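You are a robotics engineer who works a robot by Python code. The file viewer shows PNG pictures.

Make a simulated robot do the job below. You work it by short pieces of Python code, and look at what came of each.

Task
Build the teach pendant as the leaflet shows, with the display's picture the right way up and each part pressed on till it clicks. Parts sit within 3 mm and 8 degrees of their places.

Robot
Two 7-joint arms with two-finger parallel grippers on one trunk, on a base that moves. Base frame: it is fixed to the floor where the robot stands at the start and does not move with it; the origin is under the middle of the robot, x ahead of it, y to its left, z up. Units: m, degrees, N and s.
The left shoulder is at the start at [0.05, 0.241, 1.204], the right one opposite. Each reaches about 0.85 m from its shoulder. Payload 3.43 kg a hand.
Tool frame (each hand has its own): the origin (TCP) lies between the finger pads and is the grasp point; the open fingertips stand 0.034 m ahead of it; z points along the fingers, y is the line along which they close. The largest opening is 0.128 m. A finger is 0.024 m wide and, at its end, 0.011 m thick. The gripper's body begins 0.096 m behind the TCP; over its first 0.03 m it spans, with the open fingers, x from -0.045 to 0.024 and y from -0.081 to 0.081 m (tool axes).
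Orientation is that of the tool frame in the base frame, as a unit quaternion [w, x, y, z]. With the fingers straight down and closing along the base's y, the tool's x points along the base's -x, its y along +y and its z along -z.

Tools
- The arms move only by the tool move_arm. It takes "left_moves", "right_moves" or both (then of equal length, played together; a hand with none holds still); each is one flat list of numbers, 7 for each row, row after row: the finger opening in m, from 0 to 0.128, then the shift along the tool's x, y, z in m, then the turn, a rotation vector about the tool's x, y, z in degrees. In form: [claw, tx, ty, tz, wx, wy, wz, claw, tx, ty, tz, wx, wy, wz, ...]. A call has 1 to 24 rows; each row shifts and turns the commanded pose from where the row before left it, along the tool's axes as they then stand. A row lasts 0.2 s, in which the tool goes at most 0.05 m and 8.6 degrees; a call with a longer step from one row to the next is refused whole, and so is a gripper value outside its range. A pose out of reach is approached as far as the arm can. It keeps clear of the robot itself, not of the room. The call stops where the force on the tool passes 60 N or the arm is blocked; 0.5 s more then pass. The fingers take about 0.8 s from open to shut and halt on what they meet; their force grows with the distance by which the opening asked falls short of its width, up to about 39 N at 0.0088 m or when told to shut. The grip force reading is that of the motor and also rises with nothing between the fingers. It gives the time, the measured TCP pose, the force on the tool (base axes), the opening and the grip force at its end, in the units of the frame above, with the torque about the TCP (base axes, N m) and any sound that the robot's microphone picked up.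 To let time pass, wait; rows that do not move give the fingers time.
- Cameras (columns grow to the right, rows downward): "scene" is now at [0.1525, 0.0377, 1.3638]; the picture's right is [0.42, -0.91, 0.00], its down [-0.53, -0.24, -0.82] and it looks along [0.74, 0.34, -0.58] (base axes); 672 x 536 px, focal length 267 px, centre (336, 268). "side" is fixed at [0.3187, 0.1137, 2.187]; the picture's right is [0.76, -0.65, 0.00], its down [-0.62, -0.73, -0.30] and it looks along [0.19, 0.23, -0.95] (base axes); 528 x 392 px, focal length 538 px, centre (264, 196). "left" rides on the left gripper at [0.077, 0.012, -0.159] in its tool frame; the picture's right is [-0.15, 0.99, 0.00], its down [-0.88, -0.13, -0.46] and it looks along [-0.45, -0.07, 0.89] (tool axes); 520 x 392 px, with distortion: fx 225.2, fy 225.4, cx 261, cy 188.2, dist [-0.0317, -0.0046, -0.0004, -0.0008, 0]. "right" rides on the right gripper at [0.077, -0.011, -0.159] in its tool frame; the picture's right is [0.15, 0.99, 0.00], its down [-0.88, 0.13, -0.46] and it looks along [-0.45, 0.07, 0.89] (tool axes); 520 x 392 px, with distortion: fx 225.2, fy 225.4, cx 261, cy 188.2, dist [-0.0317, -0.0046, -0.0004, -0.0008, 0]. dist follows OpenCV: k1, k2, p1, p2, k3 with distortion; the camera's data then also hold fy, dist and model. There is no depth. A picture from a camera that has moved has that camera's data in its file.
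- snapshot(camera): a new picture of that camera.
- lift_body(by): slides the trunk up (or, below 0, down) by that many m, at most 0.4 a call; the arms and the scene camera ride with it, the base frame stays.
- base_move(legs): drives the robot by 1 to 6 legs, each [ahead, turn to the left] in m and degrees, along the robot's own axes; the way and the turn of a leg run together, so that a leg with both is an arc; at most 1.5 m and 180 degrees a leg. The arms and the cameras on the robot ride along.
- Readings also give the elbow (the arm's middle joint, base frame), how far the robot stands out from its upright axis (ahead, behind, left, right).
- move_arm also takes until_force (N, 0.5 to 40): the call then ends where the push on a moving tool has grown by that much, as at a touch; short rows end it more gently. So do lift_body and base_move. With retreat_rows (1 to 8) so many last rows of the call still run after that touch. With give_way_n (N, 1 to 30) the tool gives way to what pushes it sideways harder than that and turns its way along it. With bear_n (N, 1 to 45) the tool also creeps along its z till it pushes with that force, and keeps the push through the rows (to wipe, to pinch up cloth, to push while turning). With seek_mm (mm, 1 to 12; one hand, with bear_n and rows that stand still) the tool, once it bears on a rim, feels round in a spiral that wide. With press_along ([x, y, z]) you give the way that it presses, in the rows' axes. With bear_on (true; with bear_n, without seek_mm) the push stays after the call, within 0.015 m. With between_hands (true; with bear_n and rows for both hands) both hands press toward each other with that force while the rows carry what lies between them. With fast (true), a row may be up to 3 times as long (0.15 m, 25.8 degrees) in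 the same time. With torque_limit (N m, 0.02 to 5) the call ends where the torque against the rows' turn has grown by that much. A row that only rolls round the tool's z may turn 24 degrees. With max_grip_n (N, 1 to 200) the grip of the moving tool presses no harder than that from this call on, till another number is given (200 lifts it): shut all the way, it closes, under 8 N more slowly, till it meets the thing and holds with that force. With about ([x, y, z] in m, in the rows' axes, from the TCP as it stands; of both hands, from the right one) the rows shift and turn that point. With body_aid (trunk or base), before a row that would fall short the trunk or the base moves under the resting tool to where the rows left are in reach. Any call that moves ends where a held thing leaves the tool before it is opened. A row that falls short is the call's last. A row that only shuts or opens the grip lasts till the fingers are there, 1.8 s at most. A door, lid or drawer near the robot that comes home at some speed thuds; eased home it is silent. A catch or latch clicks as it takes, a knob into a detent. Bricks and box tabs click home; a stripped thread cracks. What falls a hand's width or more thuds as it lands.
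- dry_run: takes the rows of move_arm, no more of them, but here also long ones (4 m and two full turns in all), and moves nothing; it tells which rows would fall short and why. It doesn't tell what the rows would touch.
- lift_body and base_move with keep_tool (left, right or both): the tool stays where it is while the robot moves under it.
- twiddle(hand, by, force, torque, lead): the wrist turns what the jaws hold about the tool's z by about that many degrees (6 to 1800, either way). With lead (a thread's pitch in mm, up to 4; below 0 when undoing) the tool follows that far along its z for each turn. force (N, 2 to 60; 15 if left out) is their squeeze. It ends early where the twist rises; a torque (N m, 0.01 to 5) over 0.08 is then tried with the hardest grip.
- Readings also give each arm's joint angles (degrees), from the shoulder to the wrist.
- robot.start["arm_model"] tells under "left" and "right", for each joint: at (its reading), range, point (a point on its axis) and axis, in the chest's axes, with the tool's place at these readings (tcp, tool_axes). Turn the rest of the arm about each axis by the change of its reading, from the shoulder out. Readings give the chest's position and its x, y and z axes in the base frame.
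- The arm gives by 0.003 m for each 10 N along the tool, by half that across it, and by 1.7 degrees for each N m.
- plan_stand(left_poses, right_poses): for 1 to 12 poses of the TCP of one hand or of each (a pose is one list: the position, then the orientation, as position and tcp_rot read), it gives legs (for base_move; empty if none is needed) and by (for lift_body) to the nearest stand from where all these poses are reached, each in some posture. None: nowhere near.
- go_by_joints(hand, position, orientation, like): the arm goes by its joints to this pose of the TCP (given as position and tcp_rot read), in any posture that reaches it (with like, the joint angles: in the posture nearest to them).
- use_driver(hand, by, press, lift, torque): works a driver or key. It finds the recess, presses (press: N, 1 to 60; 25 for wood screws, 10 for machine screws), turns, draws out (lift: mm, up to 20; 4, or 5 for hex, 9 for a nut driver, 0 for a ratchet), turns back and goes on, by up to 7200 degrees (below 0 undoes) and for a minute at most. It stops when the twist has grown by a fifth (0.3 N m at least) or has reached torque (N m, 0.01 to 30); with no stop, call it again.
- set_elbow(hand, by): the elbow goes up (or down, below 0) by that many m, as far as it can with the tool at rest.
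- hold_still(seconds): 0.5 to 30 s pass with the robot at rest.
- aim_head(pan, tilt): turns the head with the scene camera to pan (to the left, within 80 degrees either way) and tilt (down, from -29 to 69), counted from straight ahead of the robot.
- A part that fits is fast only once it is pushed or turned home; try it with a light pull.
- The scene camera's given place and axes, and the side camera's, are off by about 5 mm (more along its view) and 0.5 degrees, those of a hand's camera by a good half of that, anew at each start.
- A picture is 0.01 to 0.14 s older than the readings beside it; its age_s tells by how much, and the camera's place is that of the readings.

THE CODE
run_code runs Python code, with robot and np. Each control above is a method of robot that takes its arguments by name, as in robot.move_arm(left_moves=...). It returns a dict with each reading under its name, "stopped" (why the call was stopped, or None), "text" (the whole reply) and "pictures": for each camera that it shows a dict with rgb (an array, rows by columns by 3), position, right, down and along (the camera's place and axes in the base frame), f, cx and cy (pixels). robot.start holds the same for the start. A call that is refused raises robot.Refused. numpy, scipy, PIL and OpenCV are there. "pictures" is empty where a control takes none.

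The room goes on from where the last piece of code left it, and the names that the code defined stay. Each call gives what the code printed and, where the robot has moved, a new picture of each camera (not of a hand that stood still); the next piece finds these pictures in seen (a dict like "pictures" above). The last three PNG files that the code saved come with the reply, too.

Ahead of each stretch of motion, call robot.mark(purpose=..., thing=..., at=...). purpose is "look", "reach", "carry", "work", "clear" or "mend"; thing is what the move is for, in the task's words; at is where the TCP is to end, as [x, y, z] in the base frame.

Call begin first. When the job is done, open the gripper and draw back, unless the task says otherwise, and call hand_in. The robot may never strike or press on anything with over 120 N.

Request:
begin()

```text
The code runs in /workdir/runs/start0.
time: 0.0
left_position: [0.2581, 0.2677, 1.1941]
left_tcp_rot: [0.0, -0.002, 1.0, 0.001]
left_ft_force: [-0.1, -0.3, -0.2]
left_ft_torque: [0.02, 0.01, 0.03]
left_width: 0.1279
left_grasp_force: 0.1
left_joint angles: [-0.8, 122.6, 40.8, 126.9, -40.6, 96.2, -127.5]
left_elbow: [0.0691, 0.4952, 1.382]
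right_position: [0.3051, -0.3572, 1.1735]
right_tcp_rot: [0.001, -0.001, 1.0, 0.0]
right_ft_force: [-0.4, 0.7, -0.4]
right_ft_torque: [0.03, -0.04, 0.01]
right_width: 0.1281
right_grasp_force: 0.0
right_joint angles: [5.5, 117.1, 21.5, 118.5, -53.0, 98.5, -144.7]
right_elbow: [0.0542, -0.5116, 1.3497]
trunk travel left (down, up): [-0.375, 0.026]
robot x, y, heading: [-0.0011, -0.0006, -0.1]
stands out: [0.352, 0.28, 0.567, 0.588]
chest position: [-0.0008, -0.0002, 1.2033]
chest axes: [[1.0, 0.0, 0.0], [0.0, 1.0, 0.0], [0.0, 0.0, 1.0]]
head pan, tilt: [24.6, 35.3]
at 0 s; pictures: scene, right, left, side
```

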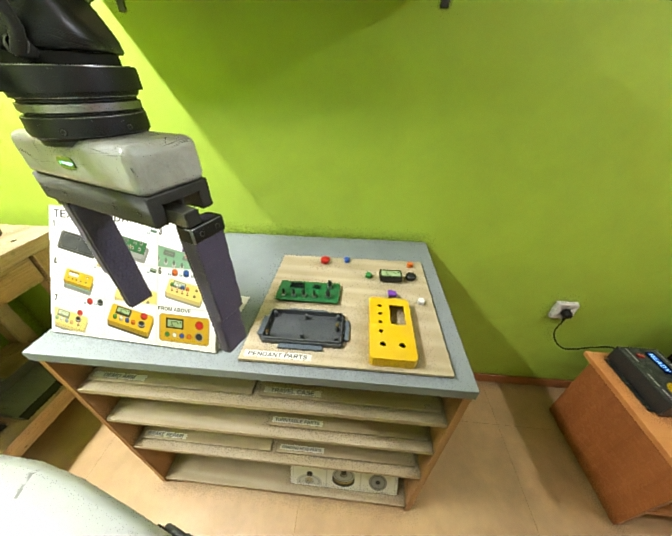

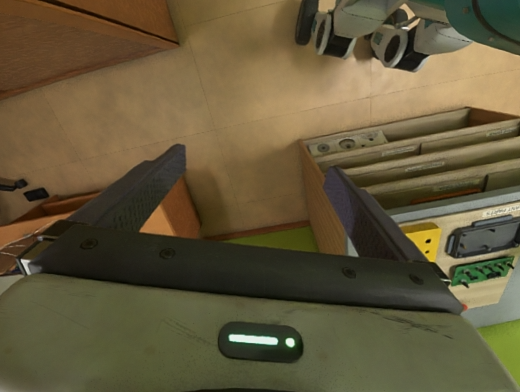

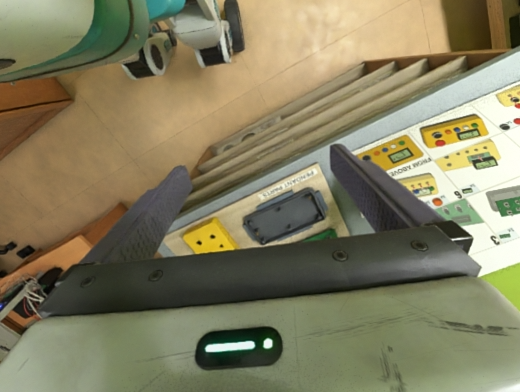

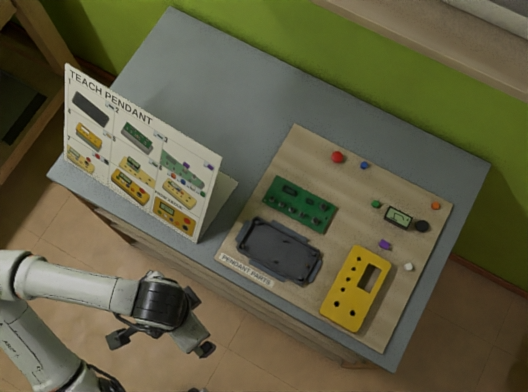

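```python
import cv2, os, json
from PIL import Image
print(robot.start.keys())
print(os.getcwd(), os.listdir('.'))
for k,v in robot.start['pictures'].items():
    print(k, {a:(b if a!='rgb' else b.shape) for a,b in v.items()})
print(robot.start['arm_model'])
def crop(p, box, s, name):
    im = Image.fromarray(p['rgb'] if isinstance(p,dict) else p).crop(box)
    im = im.resize((int(im.width*s), int(im.height*s)), Image.LANCZOS)
    im.save(name)
P=robot.start['pictures']
crop(P['scene'],(30,190,250,370),5,'a.png')
crop(P['scene'],(230,235,470,385),5,'b.png')
crop(P['side'],(200,110,470,370),4.5,'c.png')
```

```text
dict_keys(['stopped', 'text', 'time', 'left_position', 'left_tcp_rot', 'left_ft_force', 'left_ft_torque', 'left_width', 'left_grasp_force', 'left_joint angles', 'left_elbow', 'right_position', 'right_tcp_rot', 'right_ft_force', 'right_ft_torque', 'right_width', 'right_grasp_force', 'right_joint angles', 'right_elbow', 'trunk travel left (down, up)', 'robot x, y, heading', 'stands out', 'chest position', 'chest axes', 'head pan, tilt', 'pictures', 'arm_model'])
/workdir/runs/start0 ['now.json', '.link', '.new', '.mark', '.shown', 'printed.txt', 'pics']
scene {'position': array([0.1525, 0.0377, 1.3638]), 'right': array([ 0.4157, -0.9095,  0.    ]), 'down': array([-0.5262, -0.2405, -0.8157]), 'along': array([ 0.7418,  0.3391, -0.5785]), 'f': 267.4, 'cx': 336.0, 'cy': 268.0, 'age_s': 0.086, 'rgb': (536, 672, 3)}
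right {'position': array([ 0.2273, -0.3682,  1.3321]), 'right': array([-1.478e-01,  9.890e-01, -5.000e-04]), 'down': array([0.8807, 0.1319, 0.4548]), 'along': array([ 0.4499,  0.0668, -0.8906]), 'f': 225.2, 'cx': 261.0, 'cy': 188.2, 'fy': 225.4, 'dist': array([-0.0317, -0.0046, -0.0004, -0.0008,  0.    ]), 'model': 'radial', 'age_s': 0.086, 'rgb': (392, 520, 3)}
left {'position': array([0.1826, 0.2785, 1.3514]), 'right': array([1.446e-01, 9.895e-01, 4.000e-04]), 'down': array([ 0.8801, -0.1289,  0.4571]), 'along': array([ 0.4523, -0.0658, -0.8895]), 'f': 225.2, 'cx': 261.0, 'cy': 188.2, 'fy': 225.4, 'dist': array([-0.0317, -0.0046, -0.0004, -0.0008,  0.    ]), 'model': 'radial', 'age_s': 0.084, 'rgb': (392, 520, 3)}
side {'position': array([0.3187, 0.1137, 2.187 ]), 'right': array([ 0.7616, -0.6481,  0.    ]), 'down': array([-0.6183, -0.7265, -0.3   ]), 'along': array([ 0.1944,  0.2284, -0.9539]), 'f': 538.5, 'cx': 264.0, 'cy': 196.0, 'age_s': 0.082, 'rgb': (392, 528, 3)}
{'left': {'at': [-0.83, 122.64, 40.84, 126.88, -40.58, 96.16, -127.54], 'range': [[-66.0, 170.0], [-23.0, 147.0], [-147.0, 147.0], [2.0, 144.0], [-164.0, 164.0], [-115.0, 115.0], [-172.0, 172.0]], 'point': [[0.05, 0.1768, 0.0], [0.05, 0.2412, 0.0], [0.0507, 0.3195, 0.0502], [0.0677, 0.4951, 0.178], [0.1353, 0.4288, 0.2035], [0.259, 0.2681, 0.2255], [0.2591, 0.2681, 0.1705]], 'axis': [[0.0, -1.0, 0.0], [0.9999, 0.0, -0.0145], [-0.0078, -0.8421, -0.5393], [0.6447, 0.408, -0.6464], [-0.6067, 0.7875, -0.1081], [0.7921, 0.6103, 0.0003], [-0.0007, 0.0004, 1.0]], 'slides': [False, False, False, False, False, False, False], 'tcp': [0.2592, 0.268, -0.0105], 'tool_axes': [[-1.0, -0.0013, -0.0007], [-0.0013, 1.0, -0.0004], [0.0007, -0.0004, -1.0]]}, 'right': {'at': [5.49, 117.08, 21.45, 118.48, -52.98, 98.46, -144.75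], 'range': [[-66.0, 170.0], [-23.0, 147.0], [-147.0, 147.0], [2.0, 144.0], [-164.0, 164.0], [-115.0, 115.0], [-172.0, 172.0]], 'point': [[0.05, -0.1767, 0.0], [0.05, -0.2411, 0.0], [0.0459, -0.324, 0.0421], [0.0544, -0.5138, 0.1487], [0.1397, -0.4731, 0.1748], [0.3045, -0.3566, 0.2048], [0.3045, -0.3566, 0.1498]], 'axis': [[0.0, -1.0, 0.0], [-0.9954, 0.0, -0.0957], [-0.0436, -0.8904, 0.4532], [-0.4434, 0.4237, 0.7899], [0.8077, 0.5709, 0.1472], [-0.5772, 0.8166, 0.0002], [0.0, 0.0002, -1.0]], 'slides': [False, False, False, False, False, False, False], 'tcp': [0.3045, -0.3566, -0.0312], 'tool_axes': [[-1.0, 0.0, 0.0], [0.0, 1.0, 0.0002], [0.0, 0.0002, -1.0]]}}
at 0 s; pictures: a.png, b.png, c.png
```

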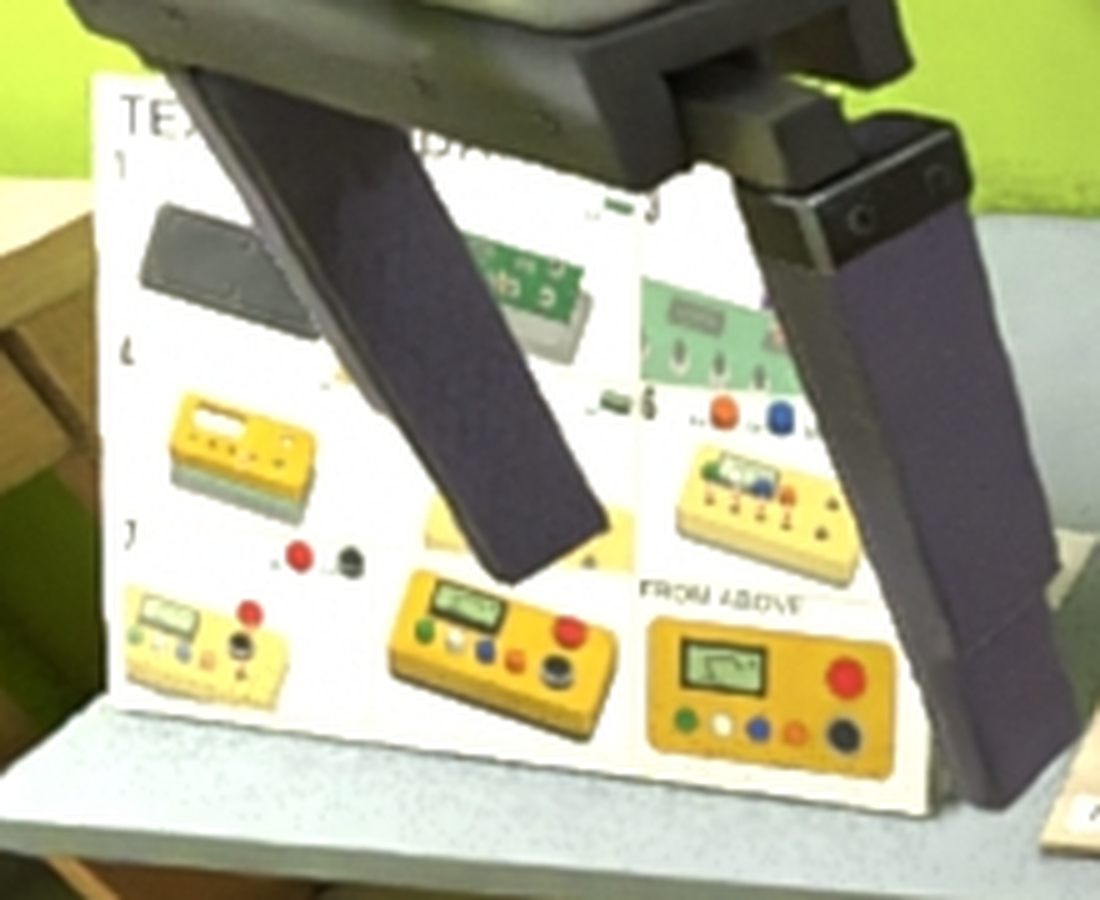

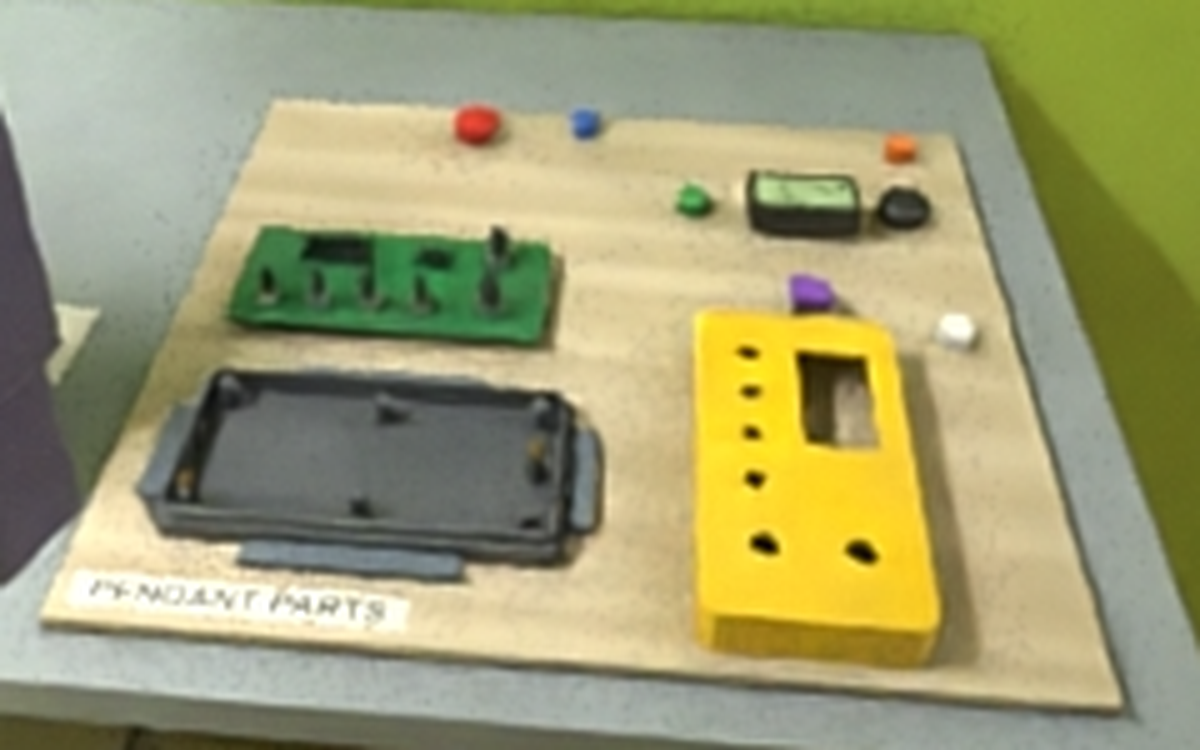

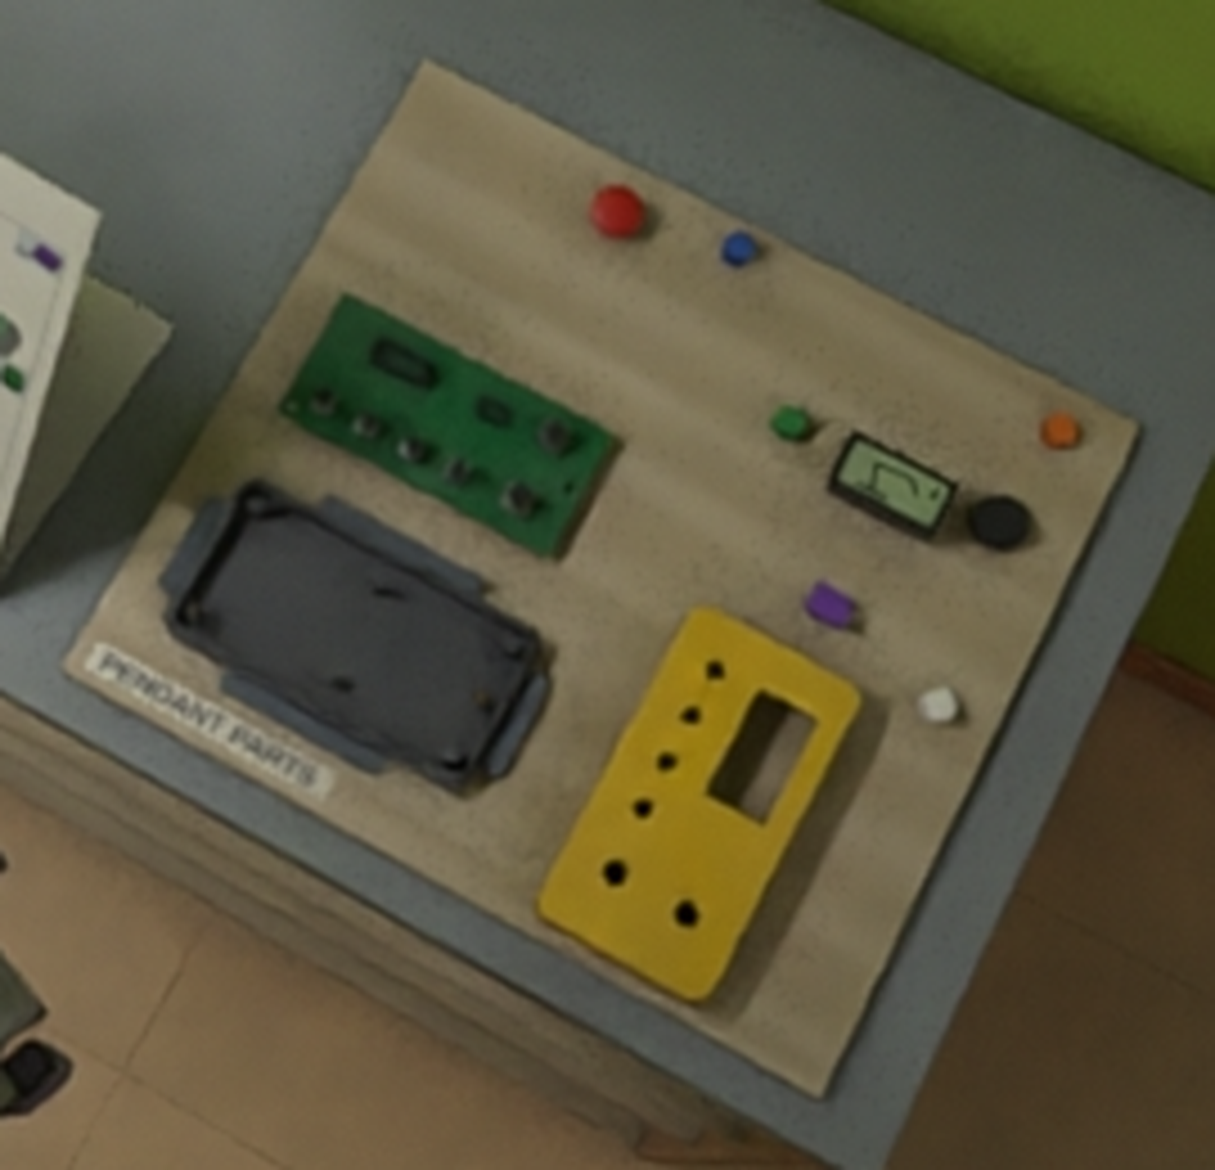

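```python
def snap(cam, n=6):
    ims=[]
    for i in range(n):
        r=robot.snapshot(camera=cam)
        p=r['pictures'][cam]
        ims.append(p['rgb'].astype(np.float32))
    q=dict(p); q['rgb']=np.clip(np.mean(ims,0)+0.5,0,255).astype(np.uint8)
    return q
import time
t=time.time()
S0=snap('side',8); C0=snap('scene',8); L0=snap('left',8); R0=snap('right',4)
print(time.time()-t)
crop(S0,(55,55,235,250),6,'a.png')
crop(np.ascontiguousarray(L0['rgb'][::-1,::-1]),(0,110,190,320),5.5,'b.png')
crop(C0,(230,235,470,385),5,'c.png')
```

```text
96.46038126945496
at 0 s; pictures: a.png, b.png, c.png
```

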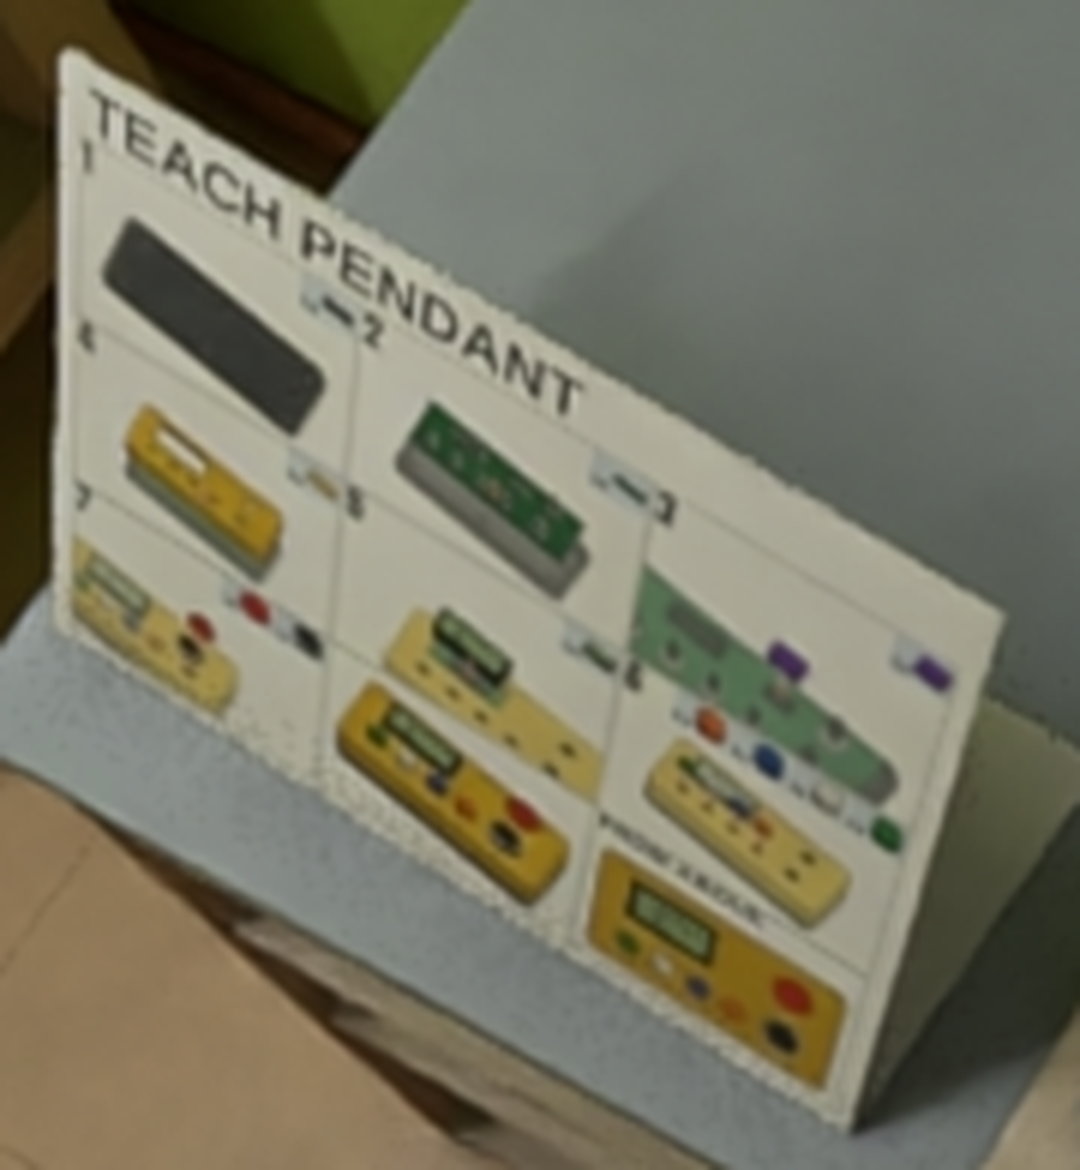

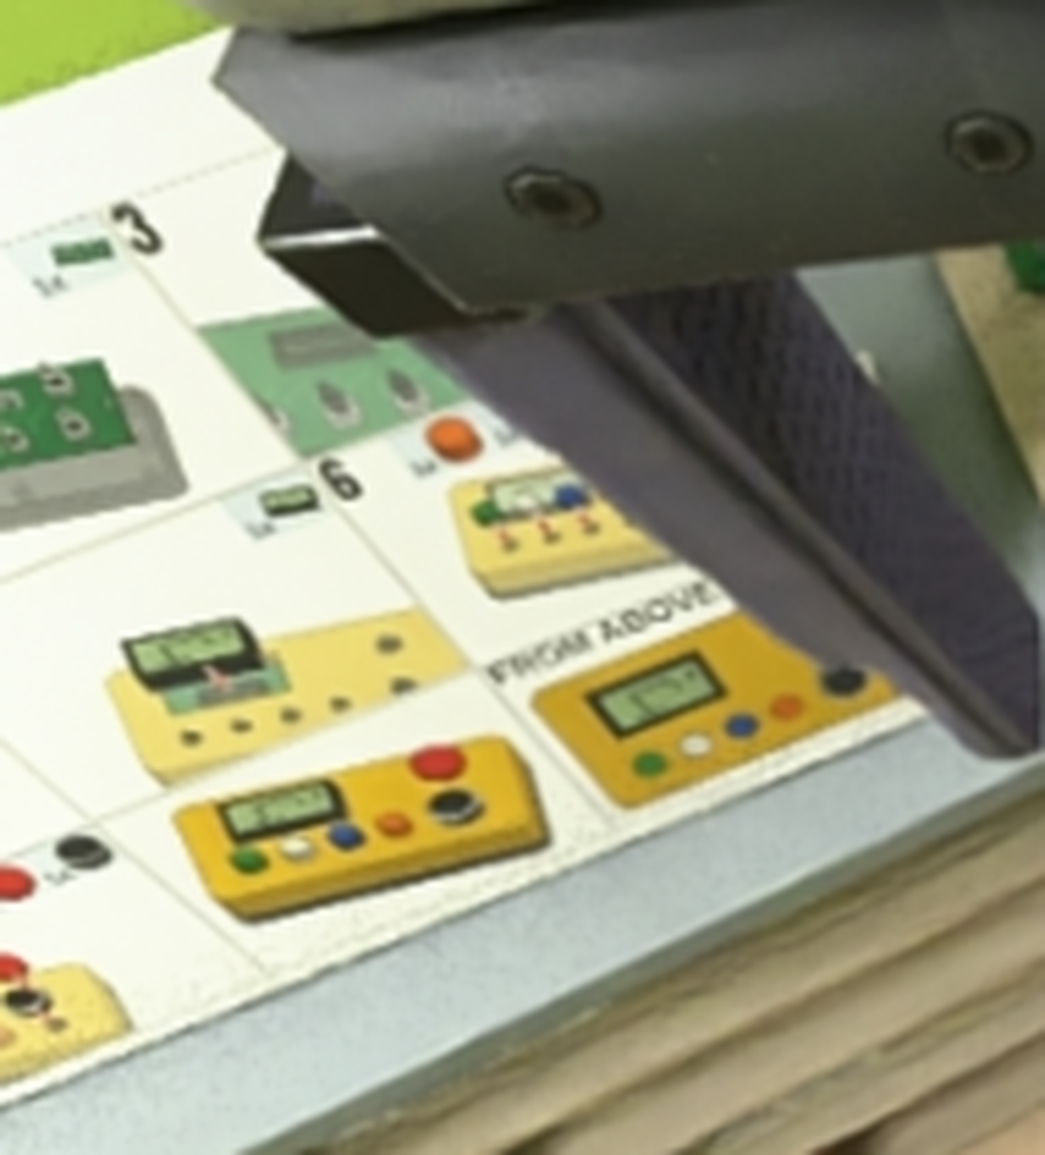

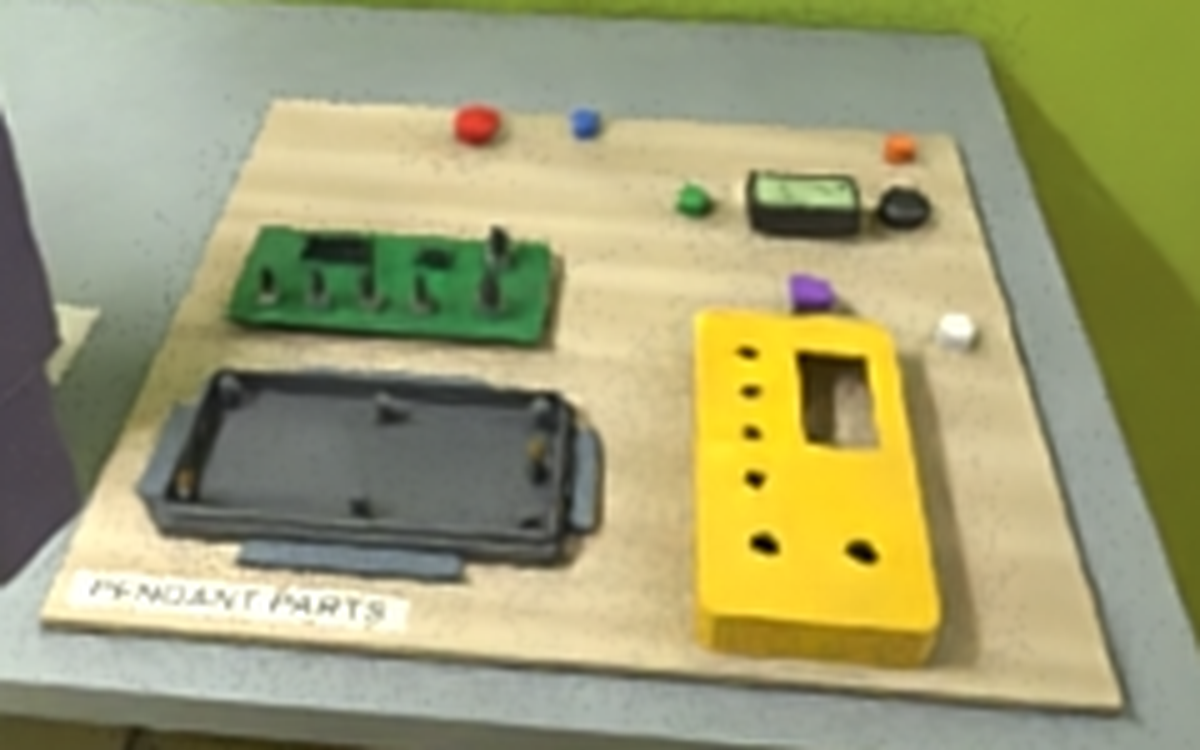

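```python
from scipy.spatial.transform import Rotation as Rot
from scipy.optimize import least_squares
np.set_printoptions(precision=4, suppress=True, linewidth=160)
def camR(p):
    M=np.array([p['right'],p['down'],p['along']],float).T
    U,_,V=np.linalg.svd(M); return U@V
def Kd(p):
    K=np.array([[p['f'],0,p['cx']],[0,p.get('fy',p['f']),p['cy']],[0,0,1.]])
    return K, np.array(p.get('dist',np.zeros(5)),float)
def ray(p,uv):
    K,d=Kd(p)
    x=cv2.undistortPoints(np.array(uv,float).reshape(-1,1,2),K,d).reshape(-1,2)
    v=np.c_[x,np.ones(len(x))]@camR(p).T
    v/=np.linalg.norm(v,axis=1)[:,None]
    return v[0] if np.ndim(uv)==1 else v
def proj(p,X):
    K,d=Kd(p); X=np.array(X,float)
    Y=(X.reshape(-1,3)-p['position'])@camR(p)
    x=Y[:,0]/Y[:,2]; y=Y[:,1]/Y[:,2]; r2=x*x+y*y
    k=1+d[0]*r2+d[1]*r2*r2+d[4]*r2**3
    xd=x*k+2*d[2]*x*y+d[3]*(r2+2*x*x); yd=y*k+d[2]*(r2+2*y*y)+2*d[3]*x*y
    o=np.c_[K[0,0]*xd+K[0,2],K[1,1]*yd+K[1,2]]
    return o[0] if X.ndim==1 else o
def onz(p,uv,z):
    v=ray(p,uv); 
    if v.ndim==1: return p['position']+v*(z-p['position'][2])/v[2]
    return p['position']+v*((z-p['position'][2])/v[:,2])[:,None]
def tri(obs):
    A=np.zeros((3,3));b=np.zeros(3)
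    for p,uv in obs:
        v=ray(p,uv);M=np.eye(3)-np.outer(v,v);A+=M;b+=M@p['position']
    X=np.linalg.solve(A,b)
    return X,[np.round(proj(p,X)-uv,1) for p,uv in obs]
sc=lambda x,y:(230+x/5-0.5,235+y/5-0.5)
sd=lambda x,y:(200+x/4.5-0.5,110+y/4.5-0.5)
pairs={'matFL':((43,620),(65,662)),'matFR':((1122,705),(825,1095)),'matBL':((274,100),(425,60)),'matBR':((953,135),(1138,425)),
'red':((477,122),(617,211)),'blue':((585,122),(739,248)),'green':((693,199),(790,423)),'orange':((900,147),(1060,430)),'black':((904,205),(999,522)),'white':((957,328),(938,704)),'purple':((811,290),(830,604)),
'disp':((804,190),(893,485)),'h1':((748,352),(714,669)),'h4':((755,479),(643,807)),'hk':((765,544),(615,872)),'he':((862,551),(686,913)),
'pcbFL':((230,317),(278,408)),'pcbFR':((543,340),(555,556)),'pcbBL':((263,227),(346,294)),'pcbBR':((551,243),(619,439)),
'pin1':((186,478),(194,609)),'pin2':((537,446),(484,699))}
T0={}
for k,(a,b) in pairs.items():
    X,e=tri([(C0,sc(*a)),(S0,sd(*b))]);T0[k]=X;print(k,X,e)
```

```text
matFL [0.3939 0.3899 0.8578] [array([-1.6,  0.4]), array([1.3, 0.1])]
matFR [ 0.5516 -0.0492  0.8569] [array([-0.9, -0.3]), array([0.5, 0.6])]
matBL [0.7855 0.5297 0.8672] [array([-1.7,  0.1]), array([2. , 0.5])]
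matBR [0.9428 0.0958 0.8644] [array([-1.7, -0.2]), array([1.8, 1.4])]
red [0.8016 0.381  0.8804] [array([-1.8,  0. ]), array([2.1, 0.9])]
blue [0.8419 0.3202 0.8732] [array([-1.6, -0. ]), array([1.9, 0.9])]
green [0.7899 0.2256 0.8739] [array([-1.4, -0.1]), array([1.5, 0.9])]
orange [0.904  0.1232 0.8709] [array([-1.5, -0.2]), array([1.5, 1.2])]
black [0.8382 0.1075 0.8736] [array([-1.7, -0.2]), array([1.6, 1.3])]
white [0.7394 0.0576 0.8735] [array([-1.7, -0.3]), array([1.4, 1.2])]
purple [0.7325 0.1363 0.8774] [array([-1.4, -0.2]), array([1.3, 0.9])]
disp [0.8012 0.1613 0.893 ] [array([-1.4, -0.1]), array([1.4, 1. ])]
h1 [0.6558 0.1507 0.8904] [array([-1.6, -0.2]), array([1.4, 1. ])]
h4 [0.5756 0.122  0.8905] [array([-1.4, -0.2]), array([1.1, 0.8])]
hk [0.5408 0.1068 0.8916] [array([-1.4, -0.2]), array([1. , 0.8])]
he [0.5544 0.0672 0.8922] [array([-1.3, -0.3]), array([0.9, 0.8])]
pcbFL [0.5766 0.4185 0.8778] [array([-2.2,  0.2]), array([2.3, 0.5])]
pcbFR [0.6366 0.256  0.8738] [array([-1.1, -0. ]), array([1.1, 0.5])]
pcbBL [0.6496 0.4453 0.8795] [array([-1.8,  0.1]), array([2. , 0.5])]
pcbBR [0.7077 0.2824 0.8799] [array([-0.9, -0. ]), array([0.9, 0.4])]
pin1 [0.4638 0.359  0.8931] [array([-1.8,  0.3]), array([1.6, 0.3])]
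pin2 [0.5497 0.2202 0.8932] [array([-1.3, -0. ]), array([1.1, 0.5])]
at 0 s; pictures: none, as the robot has not moved
```

```python
def Rdown(yaw, tilt=0):
    # tool pointing down, hand camera on the near side when yaw=heading; tilt>0 leans the fingers forward
    R0=np.array([[-1,0,0],[0,1,0],[0,0,-1.]])
    return Rot.from_euler('z',yaw,degrees=True).as_matrix()@Rot.from_euler('y',-tilt,degrees=True).as_matrix()@R0
def q_of(R):
    x,y,z,w=Rot.from_matrix(R).as_quat(); return [w,x,y,z]
def R_of(q): return Rot.from_quat([q[1],q[2],q[3],q[0]]).as_matrix()
def pose(p,yaw,tilt=0): return [float(a) for a in list(p)+q_of(Rdown(yaw,tilt))]
th=19.8
poses=[pose([0.51,0.295,0.92],th+90),pose([0.51,0.295,0.96],th),pose([0.643,0.35,0.90],th+90),pose([0.605,0.11,0.90],th),pose([0.904,0.123,0.90],th),pose([0.80,0.381,0.90],th),pose([0.842,0.32,0.90],th),pose([0.80,0.161,0.91],th+90),pose([0.7325,0.136,0.90],th+90)]
for kw in ({'left_poses':poses},{'right_poses':poses}):
    try:
        r=robot.plan_stand(**kw); print(r['text'])
    except Exception as e: print('ERR',e)
for uv in [(303,42),(345,55),(410,68),(325,50)]: print('R',uv,onz(R0,uv,0.0))
for uv in [(238,50),(215,62),(150,76)]: print('L',uv,onz(L0,uv,0.0))
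print('cabinet foot', onz(C0,(407,510),0), onz(C0,(165,480),0), onz(R0,(318,250),0))
print('top corners', tri([(C0,(479,392)),(S0,(387,371))]), tri([(C0,(23,352)),(S0,(47,174))]))
crop(L0,(0,0,300,140),4,'a.png'); crop(R0,(250,0,520,140),4,'b.png')
```

```text
legs: [[0.15, 0.0], [0.0, -60.0]]
by: 0.0
legs: [[0.0, 26.6], [0.1677, 0.0], [0.0, 63.4]]
by: -0.2
R (303, 42) [ 0.05   -0.1805  0.    ]
R (345, 55) [0.072  0.0475 0.    ]
R (410, 68) [0.0713 0.4123 0.    ]
R (325, 50) [ 0.0668 -0.0611  0.    ]
L (238, 50) [0.0571 0.1774 0.    ]
L (215, 62) [0.0934 0.0467 0.    ]
L (150, 76) [ 0.1041 -0.3194  0.    ]
cabinet foot [ 0.542  -0.0866  0.    ] [0.218  0.8503 0.    ] [1.3675 0.2495 0.    ]
top corners (array([ 0.5276, -0.0892,  0.8666]), [array([-4.2, -1.9]), array([1.8, 3. ])]) (array([0.2014, 0.8446, 0.8585]), [array([-3.8,  1.4]), array([ 2.2, -0.9])])
at 0 s; pictures: scene, side, a.png, b.png
```

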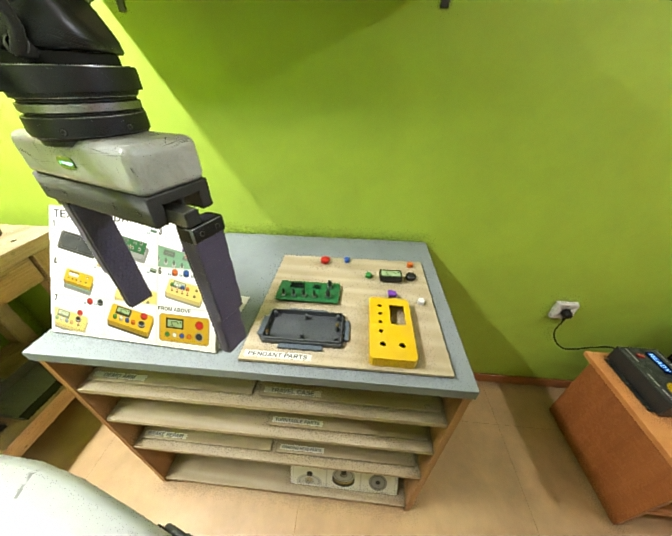

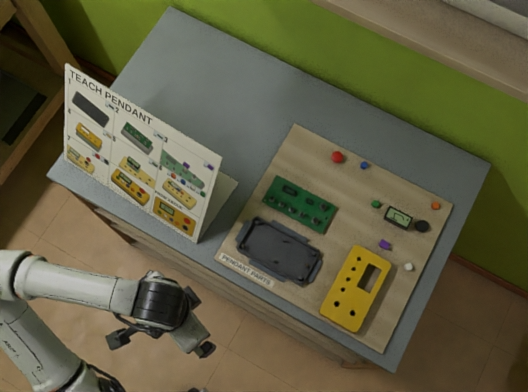

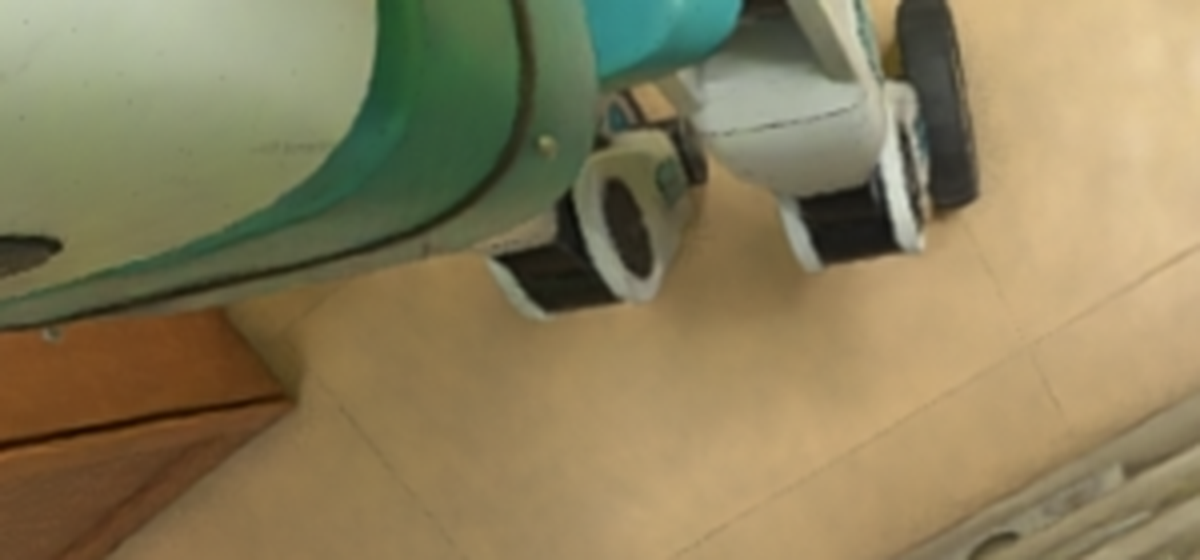

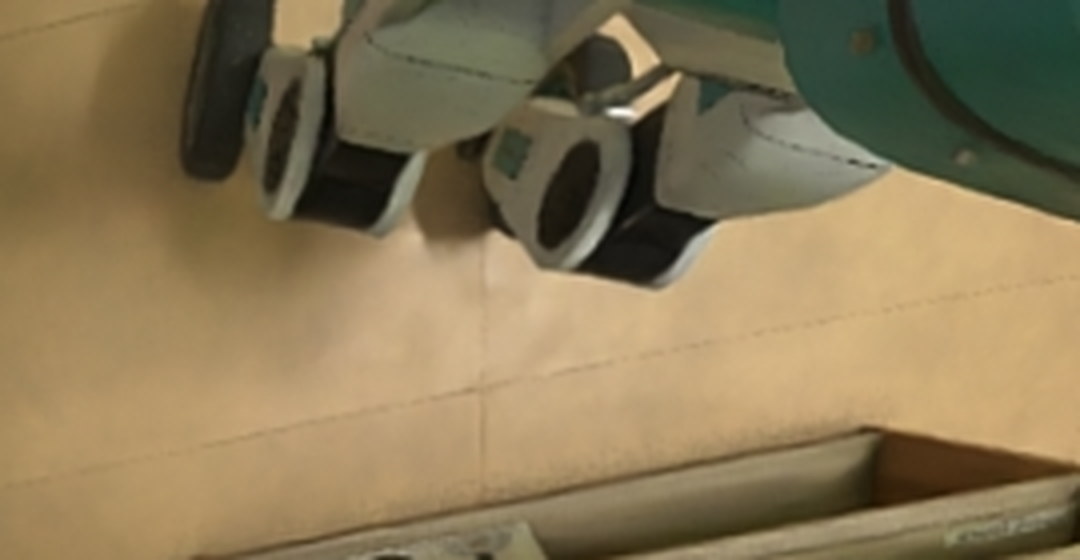

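```python
AM=robot.start['arm_model']
def fk(hand,q):
    m=AM[hand]; R=np.eye(3); t=np.zeros(3); pts=[]
    for i in range(7):
        a=np.array(m['axis'][i]); a/=np.linalg.norm(a); p=np.array(m['point'][i])
        pts.append(R@p+t)
        Ri=Rot.from_rotvec(a*np.radians(q[i]-m['at'][i])).as_matrix()
        t=R@(p-Ri@p)+t; R=R@Ri
    return R@np.array(m['tcp'])+t, R@np.array(m['tool_axes']).T, pts
for e in [2,10,20,40,90,120,130,140,144]:
    q=list(AM['left']['at']); q[3]=e
    _,_,pts=fk('left',q); print(e, np.linalg.norm(pts[5]-pts[1]))
print('knees',tri([(R0,(410,70)),(L0,(222,63))]),tri([(R0,(345,58)),(L0,(158,75))]))
print('leaflet TR', tri([(C0,(30+727/5,190+170/5)),(S0,(55+1003/6,55+612/6))]), 'BR',tri([(C0,(30+928/5,190+815/5)),(S0,(55+852/6,55+1133/6))]),'TL',tri([(C0,(30+93/5,190+75/5)),(S0,(55+65/6,55+47/6))]))
print('right cabinet', onz(C0,(553,408),0), onz(C0,(615,530),0), onz(R0,(180,45),0), onz(R0,(200,237),0))
U=np.array([np.cos(np.radians(th)),np.sin(np.radians(th)),0]); V=np.array([-U[1],U[0],0])
for k,X in T0.items(): print(k, round(X@U,3), round(X@V,3))
```

```text
2 0.6105121126009321
10 0.6110740895565695
20 0.6075921987957831
40 0.5868214933066529
90 0.45961998169009965
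120 0.33971944730453907
130 0.29416490419893404
140 0.2463829560805449
144 0.2267290546028357
knees (array([0.1304, 0.1484, 0.4549]), [array([ 0. , -0.1]), array([0. , 0.1])]) (array([ 0.1325, -0.0902,  0.4498]), [array([ 0.1, -0.2]), array([0.1, 0.2])])
leaflet TR (array([0.4927, 0.5115, 1.1255]), [array([20.1, -3.8]), array([-17.5,   2. ])]) BR (array([0.3817, 0.4419, 0.8629]), [array([-1.6,  0.5]), array([ 1.3, -0. ])]) TL (array([0.4058, 0.8906, 1.1256]), [array([-4.2,  0.3]), array([ 3.1, -0.6])])
right cabinet [ 1.2425 -0.6742  0.    ] [ 0.8059 -0.7992  0.    ] [ 0.1536 -0.7958  0.    ] [ 1.3741 -0.6599  0.    ]
matFL 0.503 0.233
matFR 0.502 -0.233
matBL 0.918 0.232
matBR 0.919 -0.229
red 0.883 0.087
blue 0.901 0.016
green 0.82 -0.055
orange 0.892 -0.19
black 0.825 -0.183
white 0.715 -0.196
purple 0.735 -0.12
disp 0.808 -0.12
h1 0.668 -0.08
h4 0.583 -0.08
hk 0.545 -0.083
he 0.544 -0.125
pcbFL 0.684 0.198
pcbFR 0.686 0.025
pcbBL 0.762 0.199
pcbBR 0.762 0.026
pin1 0.558 0.181
pin2 0.592 0.021
at 0 s; pictures: none, as the robot has not moved
```

```python
def cropim(p, box, s, interp=Image.BICUBIC):
    im = Image.fromarray(p['rgb'] if isinstance(p,dict) else p).crop(box)
    return im.resize((int(im.width*s), int(im.height*s)), interp)
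def sheet(ims,name,cols=2):
    w=max(i.width for i in ims);h=max(i.height for i in ims);rows=(len(ims)+cols-1)//cols
    o=Image.new('RGB',(w*cols,h*rows))
    for k,i in enumerate(ims): o.paste(i,((k%cols)*w,(k//cols)*h))
    o.save(name)
Lr=np.ascontiguousarray(L0['rgb'][::-1,::-1])
sheet([cropim(C0,(153,303,215,350),10,Image.LANCZOS),cropim(Lr,(92,214,166,262),9,Image.LANCZOS),cropim(S0,(158,140,222,196),9,Image.LANCZOS),cropim(Lr,(15,215,105,282),7,Image.LANCZOS)],'a.png')
sheet([cropim(S0,(365,190,445,260),9,Image.LANCZOS),cropim(C0,(360,255,430,310),10,Image.LANCZOS)],'b.png')
```

```text
at 0 s; pictures: a.png, b.png
```

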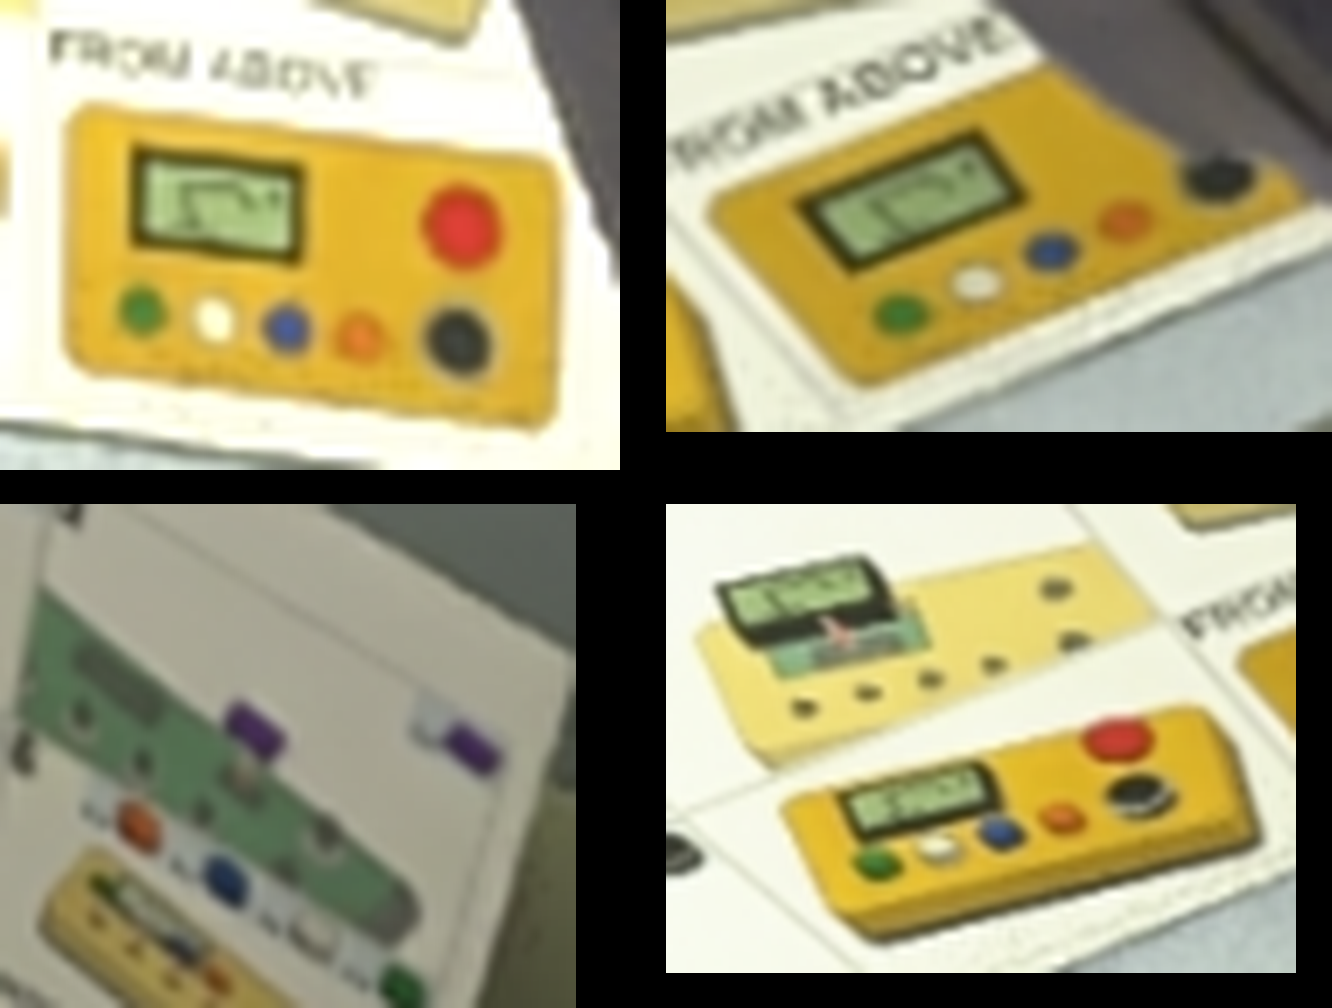

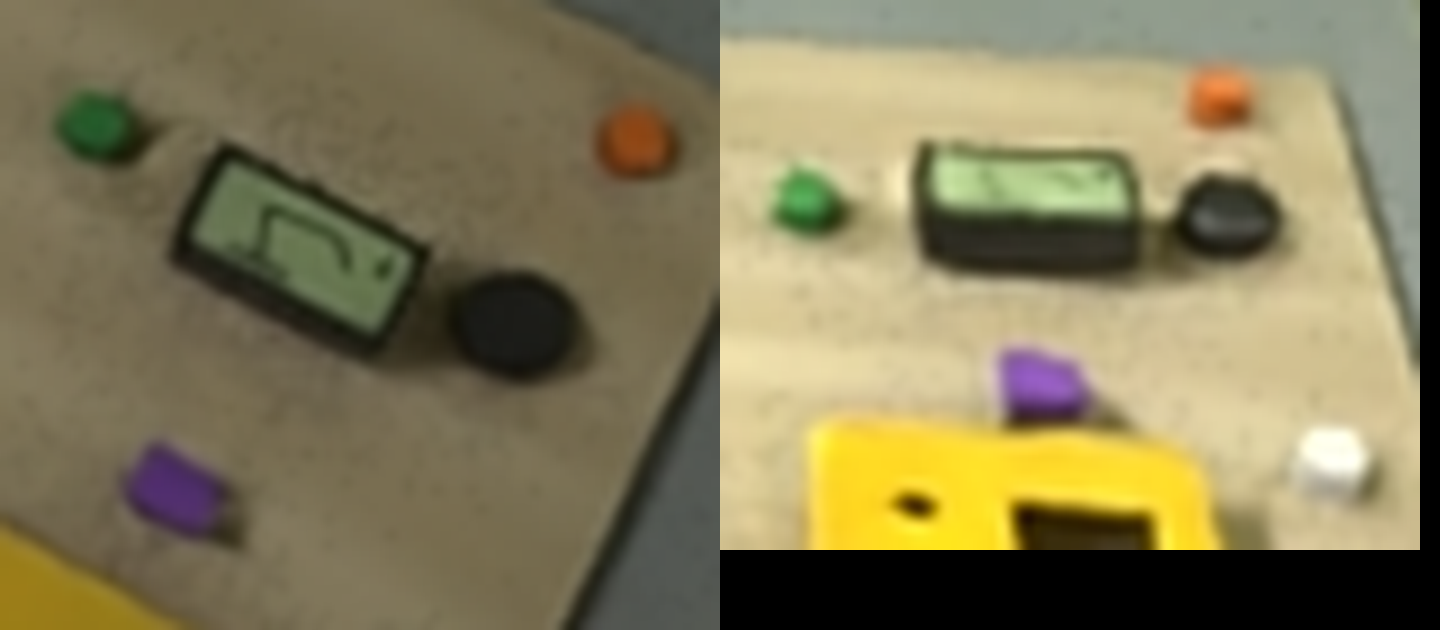

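```python
def uvz(u,v,z): return u*U+v*V+np.array([0,0,z])
def ik(hand,p,R,q0):
    lo,hi=np.array(AM[hand]['range']).T
    def f(q):
        a,B,pts=fk(hand,q)
        return np.r_[(a-p)*100,Rot.from_matrix(B@R.T).as_rotvec()*30,(q-q0)*2e-4]
    s=least_squares(f,np.clip(q0,lo+1,hi-1),bounds=(lo,hi)); a,B,pts=fk(hand,s.x)
    return s.x,np.linalg.norm(a-p),pts
keys={'pcb':(0.723,0.112,0.90,90),'nest':(0.58,0.10,0.92,90),'purple':(0.735,-0.12,0.90,90),'cover':(0.606,-0.10,0.90,0),'knob':(0.56,0.04,0.955,90),'gbtn':(0.555,0.17,0.955,90),'orange':(0.892,-0.19,0.90,90),'orangeH':(0.892,-0.19,0.98,90),'blue':(0.901,0.016,0.90,90),'red':(0.883,0.087,0.90,90)}
hd=-5; su,sv=0.345,-0.09
Rh=Rot.from_euler('z',hd,degrees=True).as_matrix()
cen=uvz(su,sv,0)-Rh@np.array([0.05,0.241,0]); print('centre',cen, cen@U, cen@V)
for k,(u,v,z,y) in keys.items():
    p=Rh.T@(uvz(u,v,z)-cen-np.array([0,0,1.203])); R=Rh.T@Rdown(th+y)
    q,e,pts=ik('left',p,R,np.array([30,110,30,100,-30,90,-30.]))
    print(k,np.round(q),round(e,4),Rh@pts[3]+cen+[0,0,1.203])
def drive(legs,x=0,y=0,h=0):
    out=[]
    for d,a in legs:
        for i in range(200):
            h+=a/400; x+=d/200*np.cos(np.radians(h)); y+=d/200*np.sin(np.radians(h)); h+=a/400; out.append((x,y,h))
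    return np.array(out)
s=least_squares(lambda p: drive([[p[0],p[1]],[p[0],hd-p[1]]])[-1,:2]-cen[:2],[0.18,-60])
legs=[[s.x[0],s.x[1]],[s.x[0],hd-s.x[1]]]; print(legs)
tr=drive(legs)
for name,pt in {'lwheel':(0.1,0.23),'lknee':(0.15,0.17),'chest':(0.17,0.12),'rear':(-0.28,0.23)}.items():
    c,sn=np.cos(np.radians(tr[:,2])),np.sin(np.radians(tr[:,2]))
    X=np.c_[tr[:,0]+c*pt[0]-sn*pt[1],tr[:,1]+sn*pt[0]+c*pt[1]]
    print(name,(X@U[:2]).max())
```

```text
centre [ 0.2843 -0.2035  0.    ] 0.19852317420382581 -0.2878017682041221
pcb [  4. 110. -38.  97. -71.  56. -71.] 0.0 [0.3904 0.3259 1.2983]
nest [ 22. 131. -67. 128. -74.  40. -67.] 0.0 [0.3142 0.2826 1.3824]
purple [-46. 129.  16. 107. -70.  50. -35.] 0.0 [0.5322 0.2561 1.3257]
cover [   5.   82.  -17.  135. -104.   87. -108.] 0.0 [0.4049 0.3355 1.1571]
knob [ 27. 134. -59. 139. -76.  48. -54.] 0.0 [0.2926 0.2722 1.3902]
gbtn [ 38. 138. -79. 121. -67.  50. -87.] 0.0 [0.2443 0.2641 1.3776]
orange [-66. 147.  25.  67. -45.  55. -57.] 0.0206 [0.6173 0.1716 1.2941]
orangeH [-66. 147.  37.  57. -49.  72. -58.] 0.0 [0.6177 0.1688 1.2973]
blue [-66. 140.   0.  52. -18.  57. -93.] 0.0033 [0.5967 0.2111 1.2813]
red [  54.   61.  -38.   50. -115.   94.  -85.] 0.0 [0.5165 0.2854 1.1231]
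[[np.float64(0.1849872714039191), np.float64(-68.69410210254486)], [np.float64(0.1849872714039191), np.float64(63.69410210254486)]]
lwheel 0.3868308714270975
lknee 0.4059966499985608
chest 0.4031795954469097
rear 0.3245368986741351
at 0 s; pictures: none, as the robot has not moved
```

```python
def show(r,keys=('stopped','time','left_position','left_tcp_rot','left_ft_force','left_ft_torque','left_width','left_grasp_force','left_joint angles','left_elbow')):
    print(r['text'])
robot.mark(purpose='reach',thing='circuit board',at=[0.61,0.27,1.02])
r=robot.base_move(legs=[[float(a),float(b)] for a,b in legs]); show(r)
r=robot.aim_head(pan=62,tilt=45); print(r['stopped'])
last=r
```

```text
time: 6.4
left_position: [0.5711, 0.0331, 1.1933]
left_tcp_rot: [0.0, 0.052, 0.999, 0.001]
left_ft_force: [-0.1, -0.8, 0.2]
left_ft_torque: [0.04, 0.01, -0.02]
left_width: 0.1279
left_grasp_force: 0.0
left_joint angles: [-0.8, 122.6, 40.8, 126.9, -40.6, 96.2, -127.5]
left_elbow: [0.4014, 0.278, 1.3778]
right_position: [0.5509, -0.5943, 1.1738]
right_tcp_rot: [0.0, 0.054, 0.999, -0.001]
right_ft_force: [0.3, -0.4, 1.6]
right_ft_torque: [-0.02, 0.01, 0.02]
right_width: 0.1281
right_grasp_force: 0.0
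right_joint angles: [5.4, 117.2, 21.6, 118.4, -52.9, 98.4, -144.7]
right_elbow: [0.2841, -0.723, 1.3506]
trunk travel left (down, up): [-0.375, 0.026]
robot x, y, heading: [0.2827, -0.2064, -6.2]
stands out: [0.352, 0.28, 0.568, 0.587]
chest position: [0.2841, -0.2069, 1.2043]
chest axes: [[0.9944, -0.1054, -0.0002], [0.1054, 0.9944, -0.0001], [0.0003, 0.0001, 1.0]]
head pan, tilt: [24.6, 35.4]
None
at 8 s; pictures: scene, right, left, side
```

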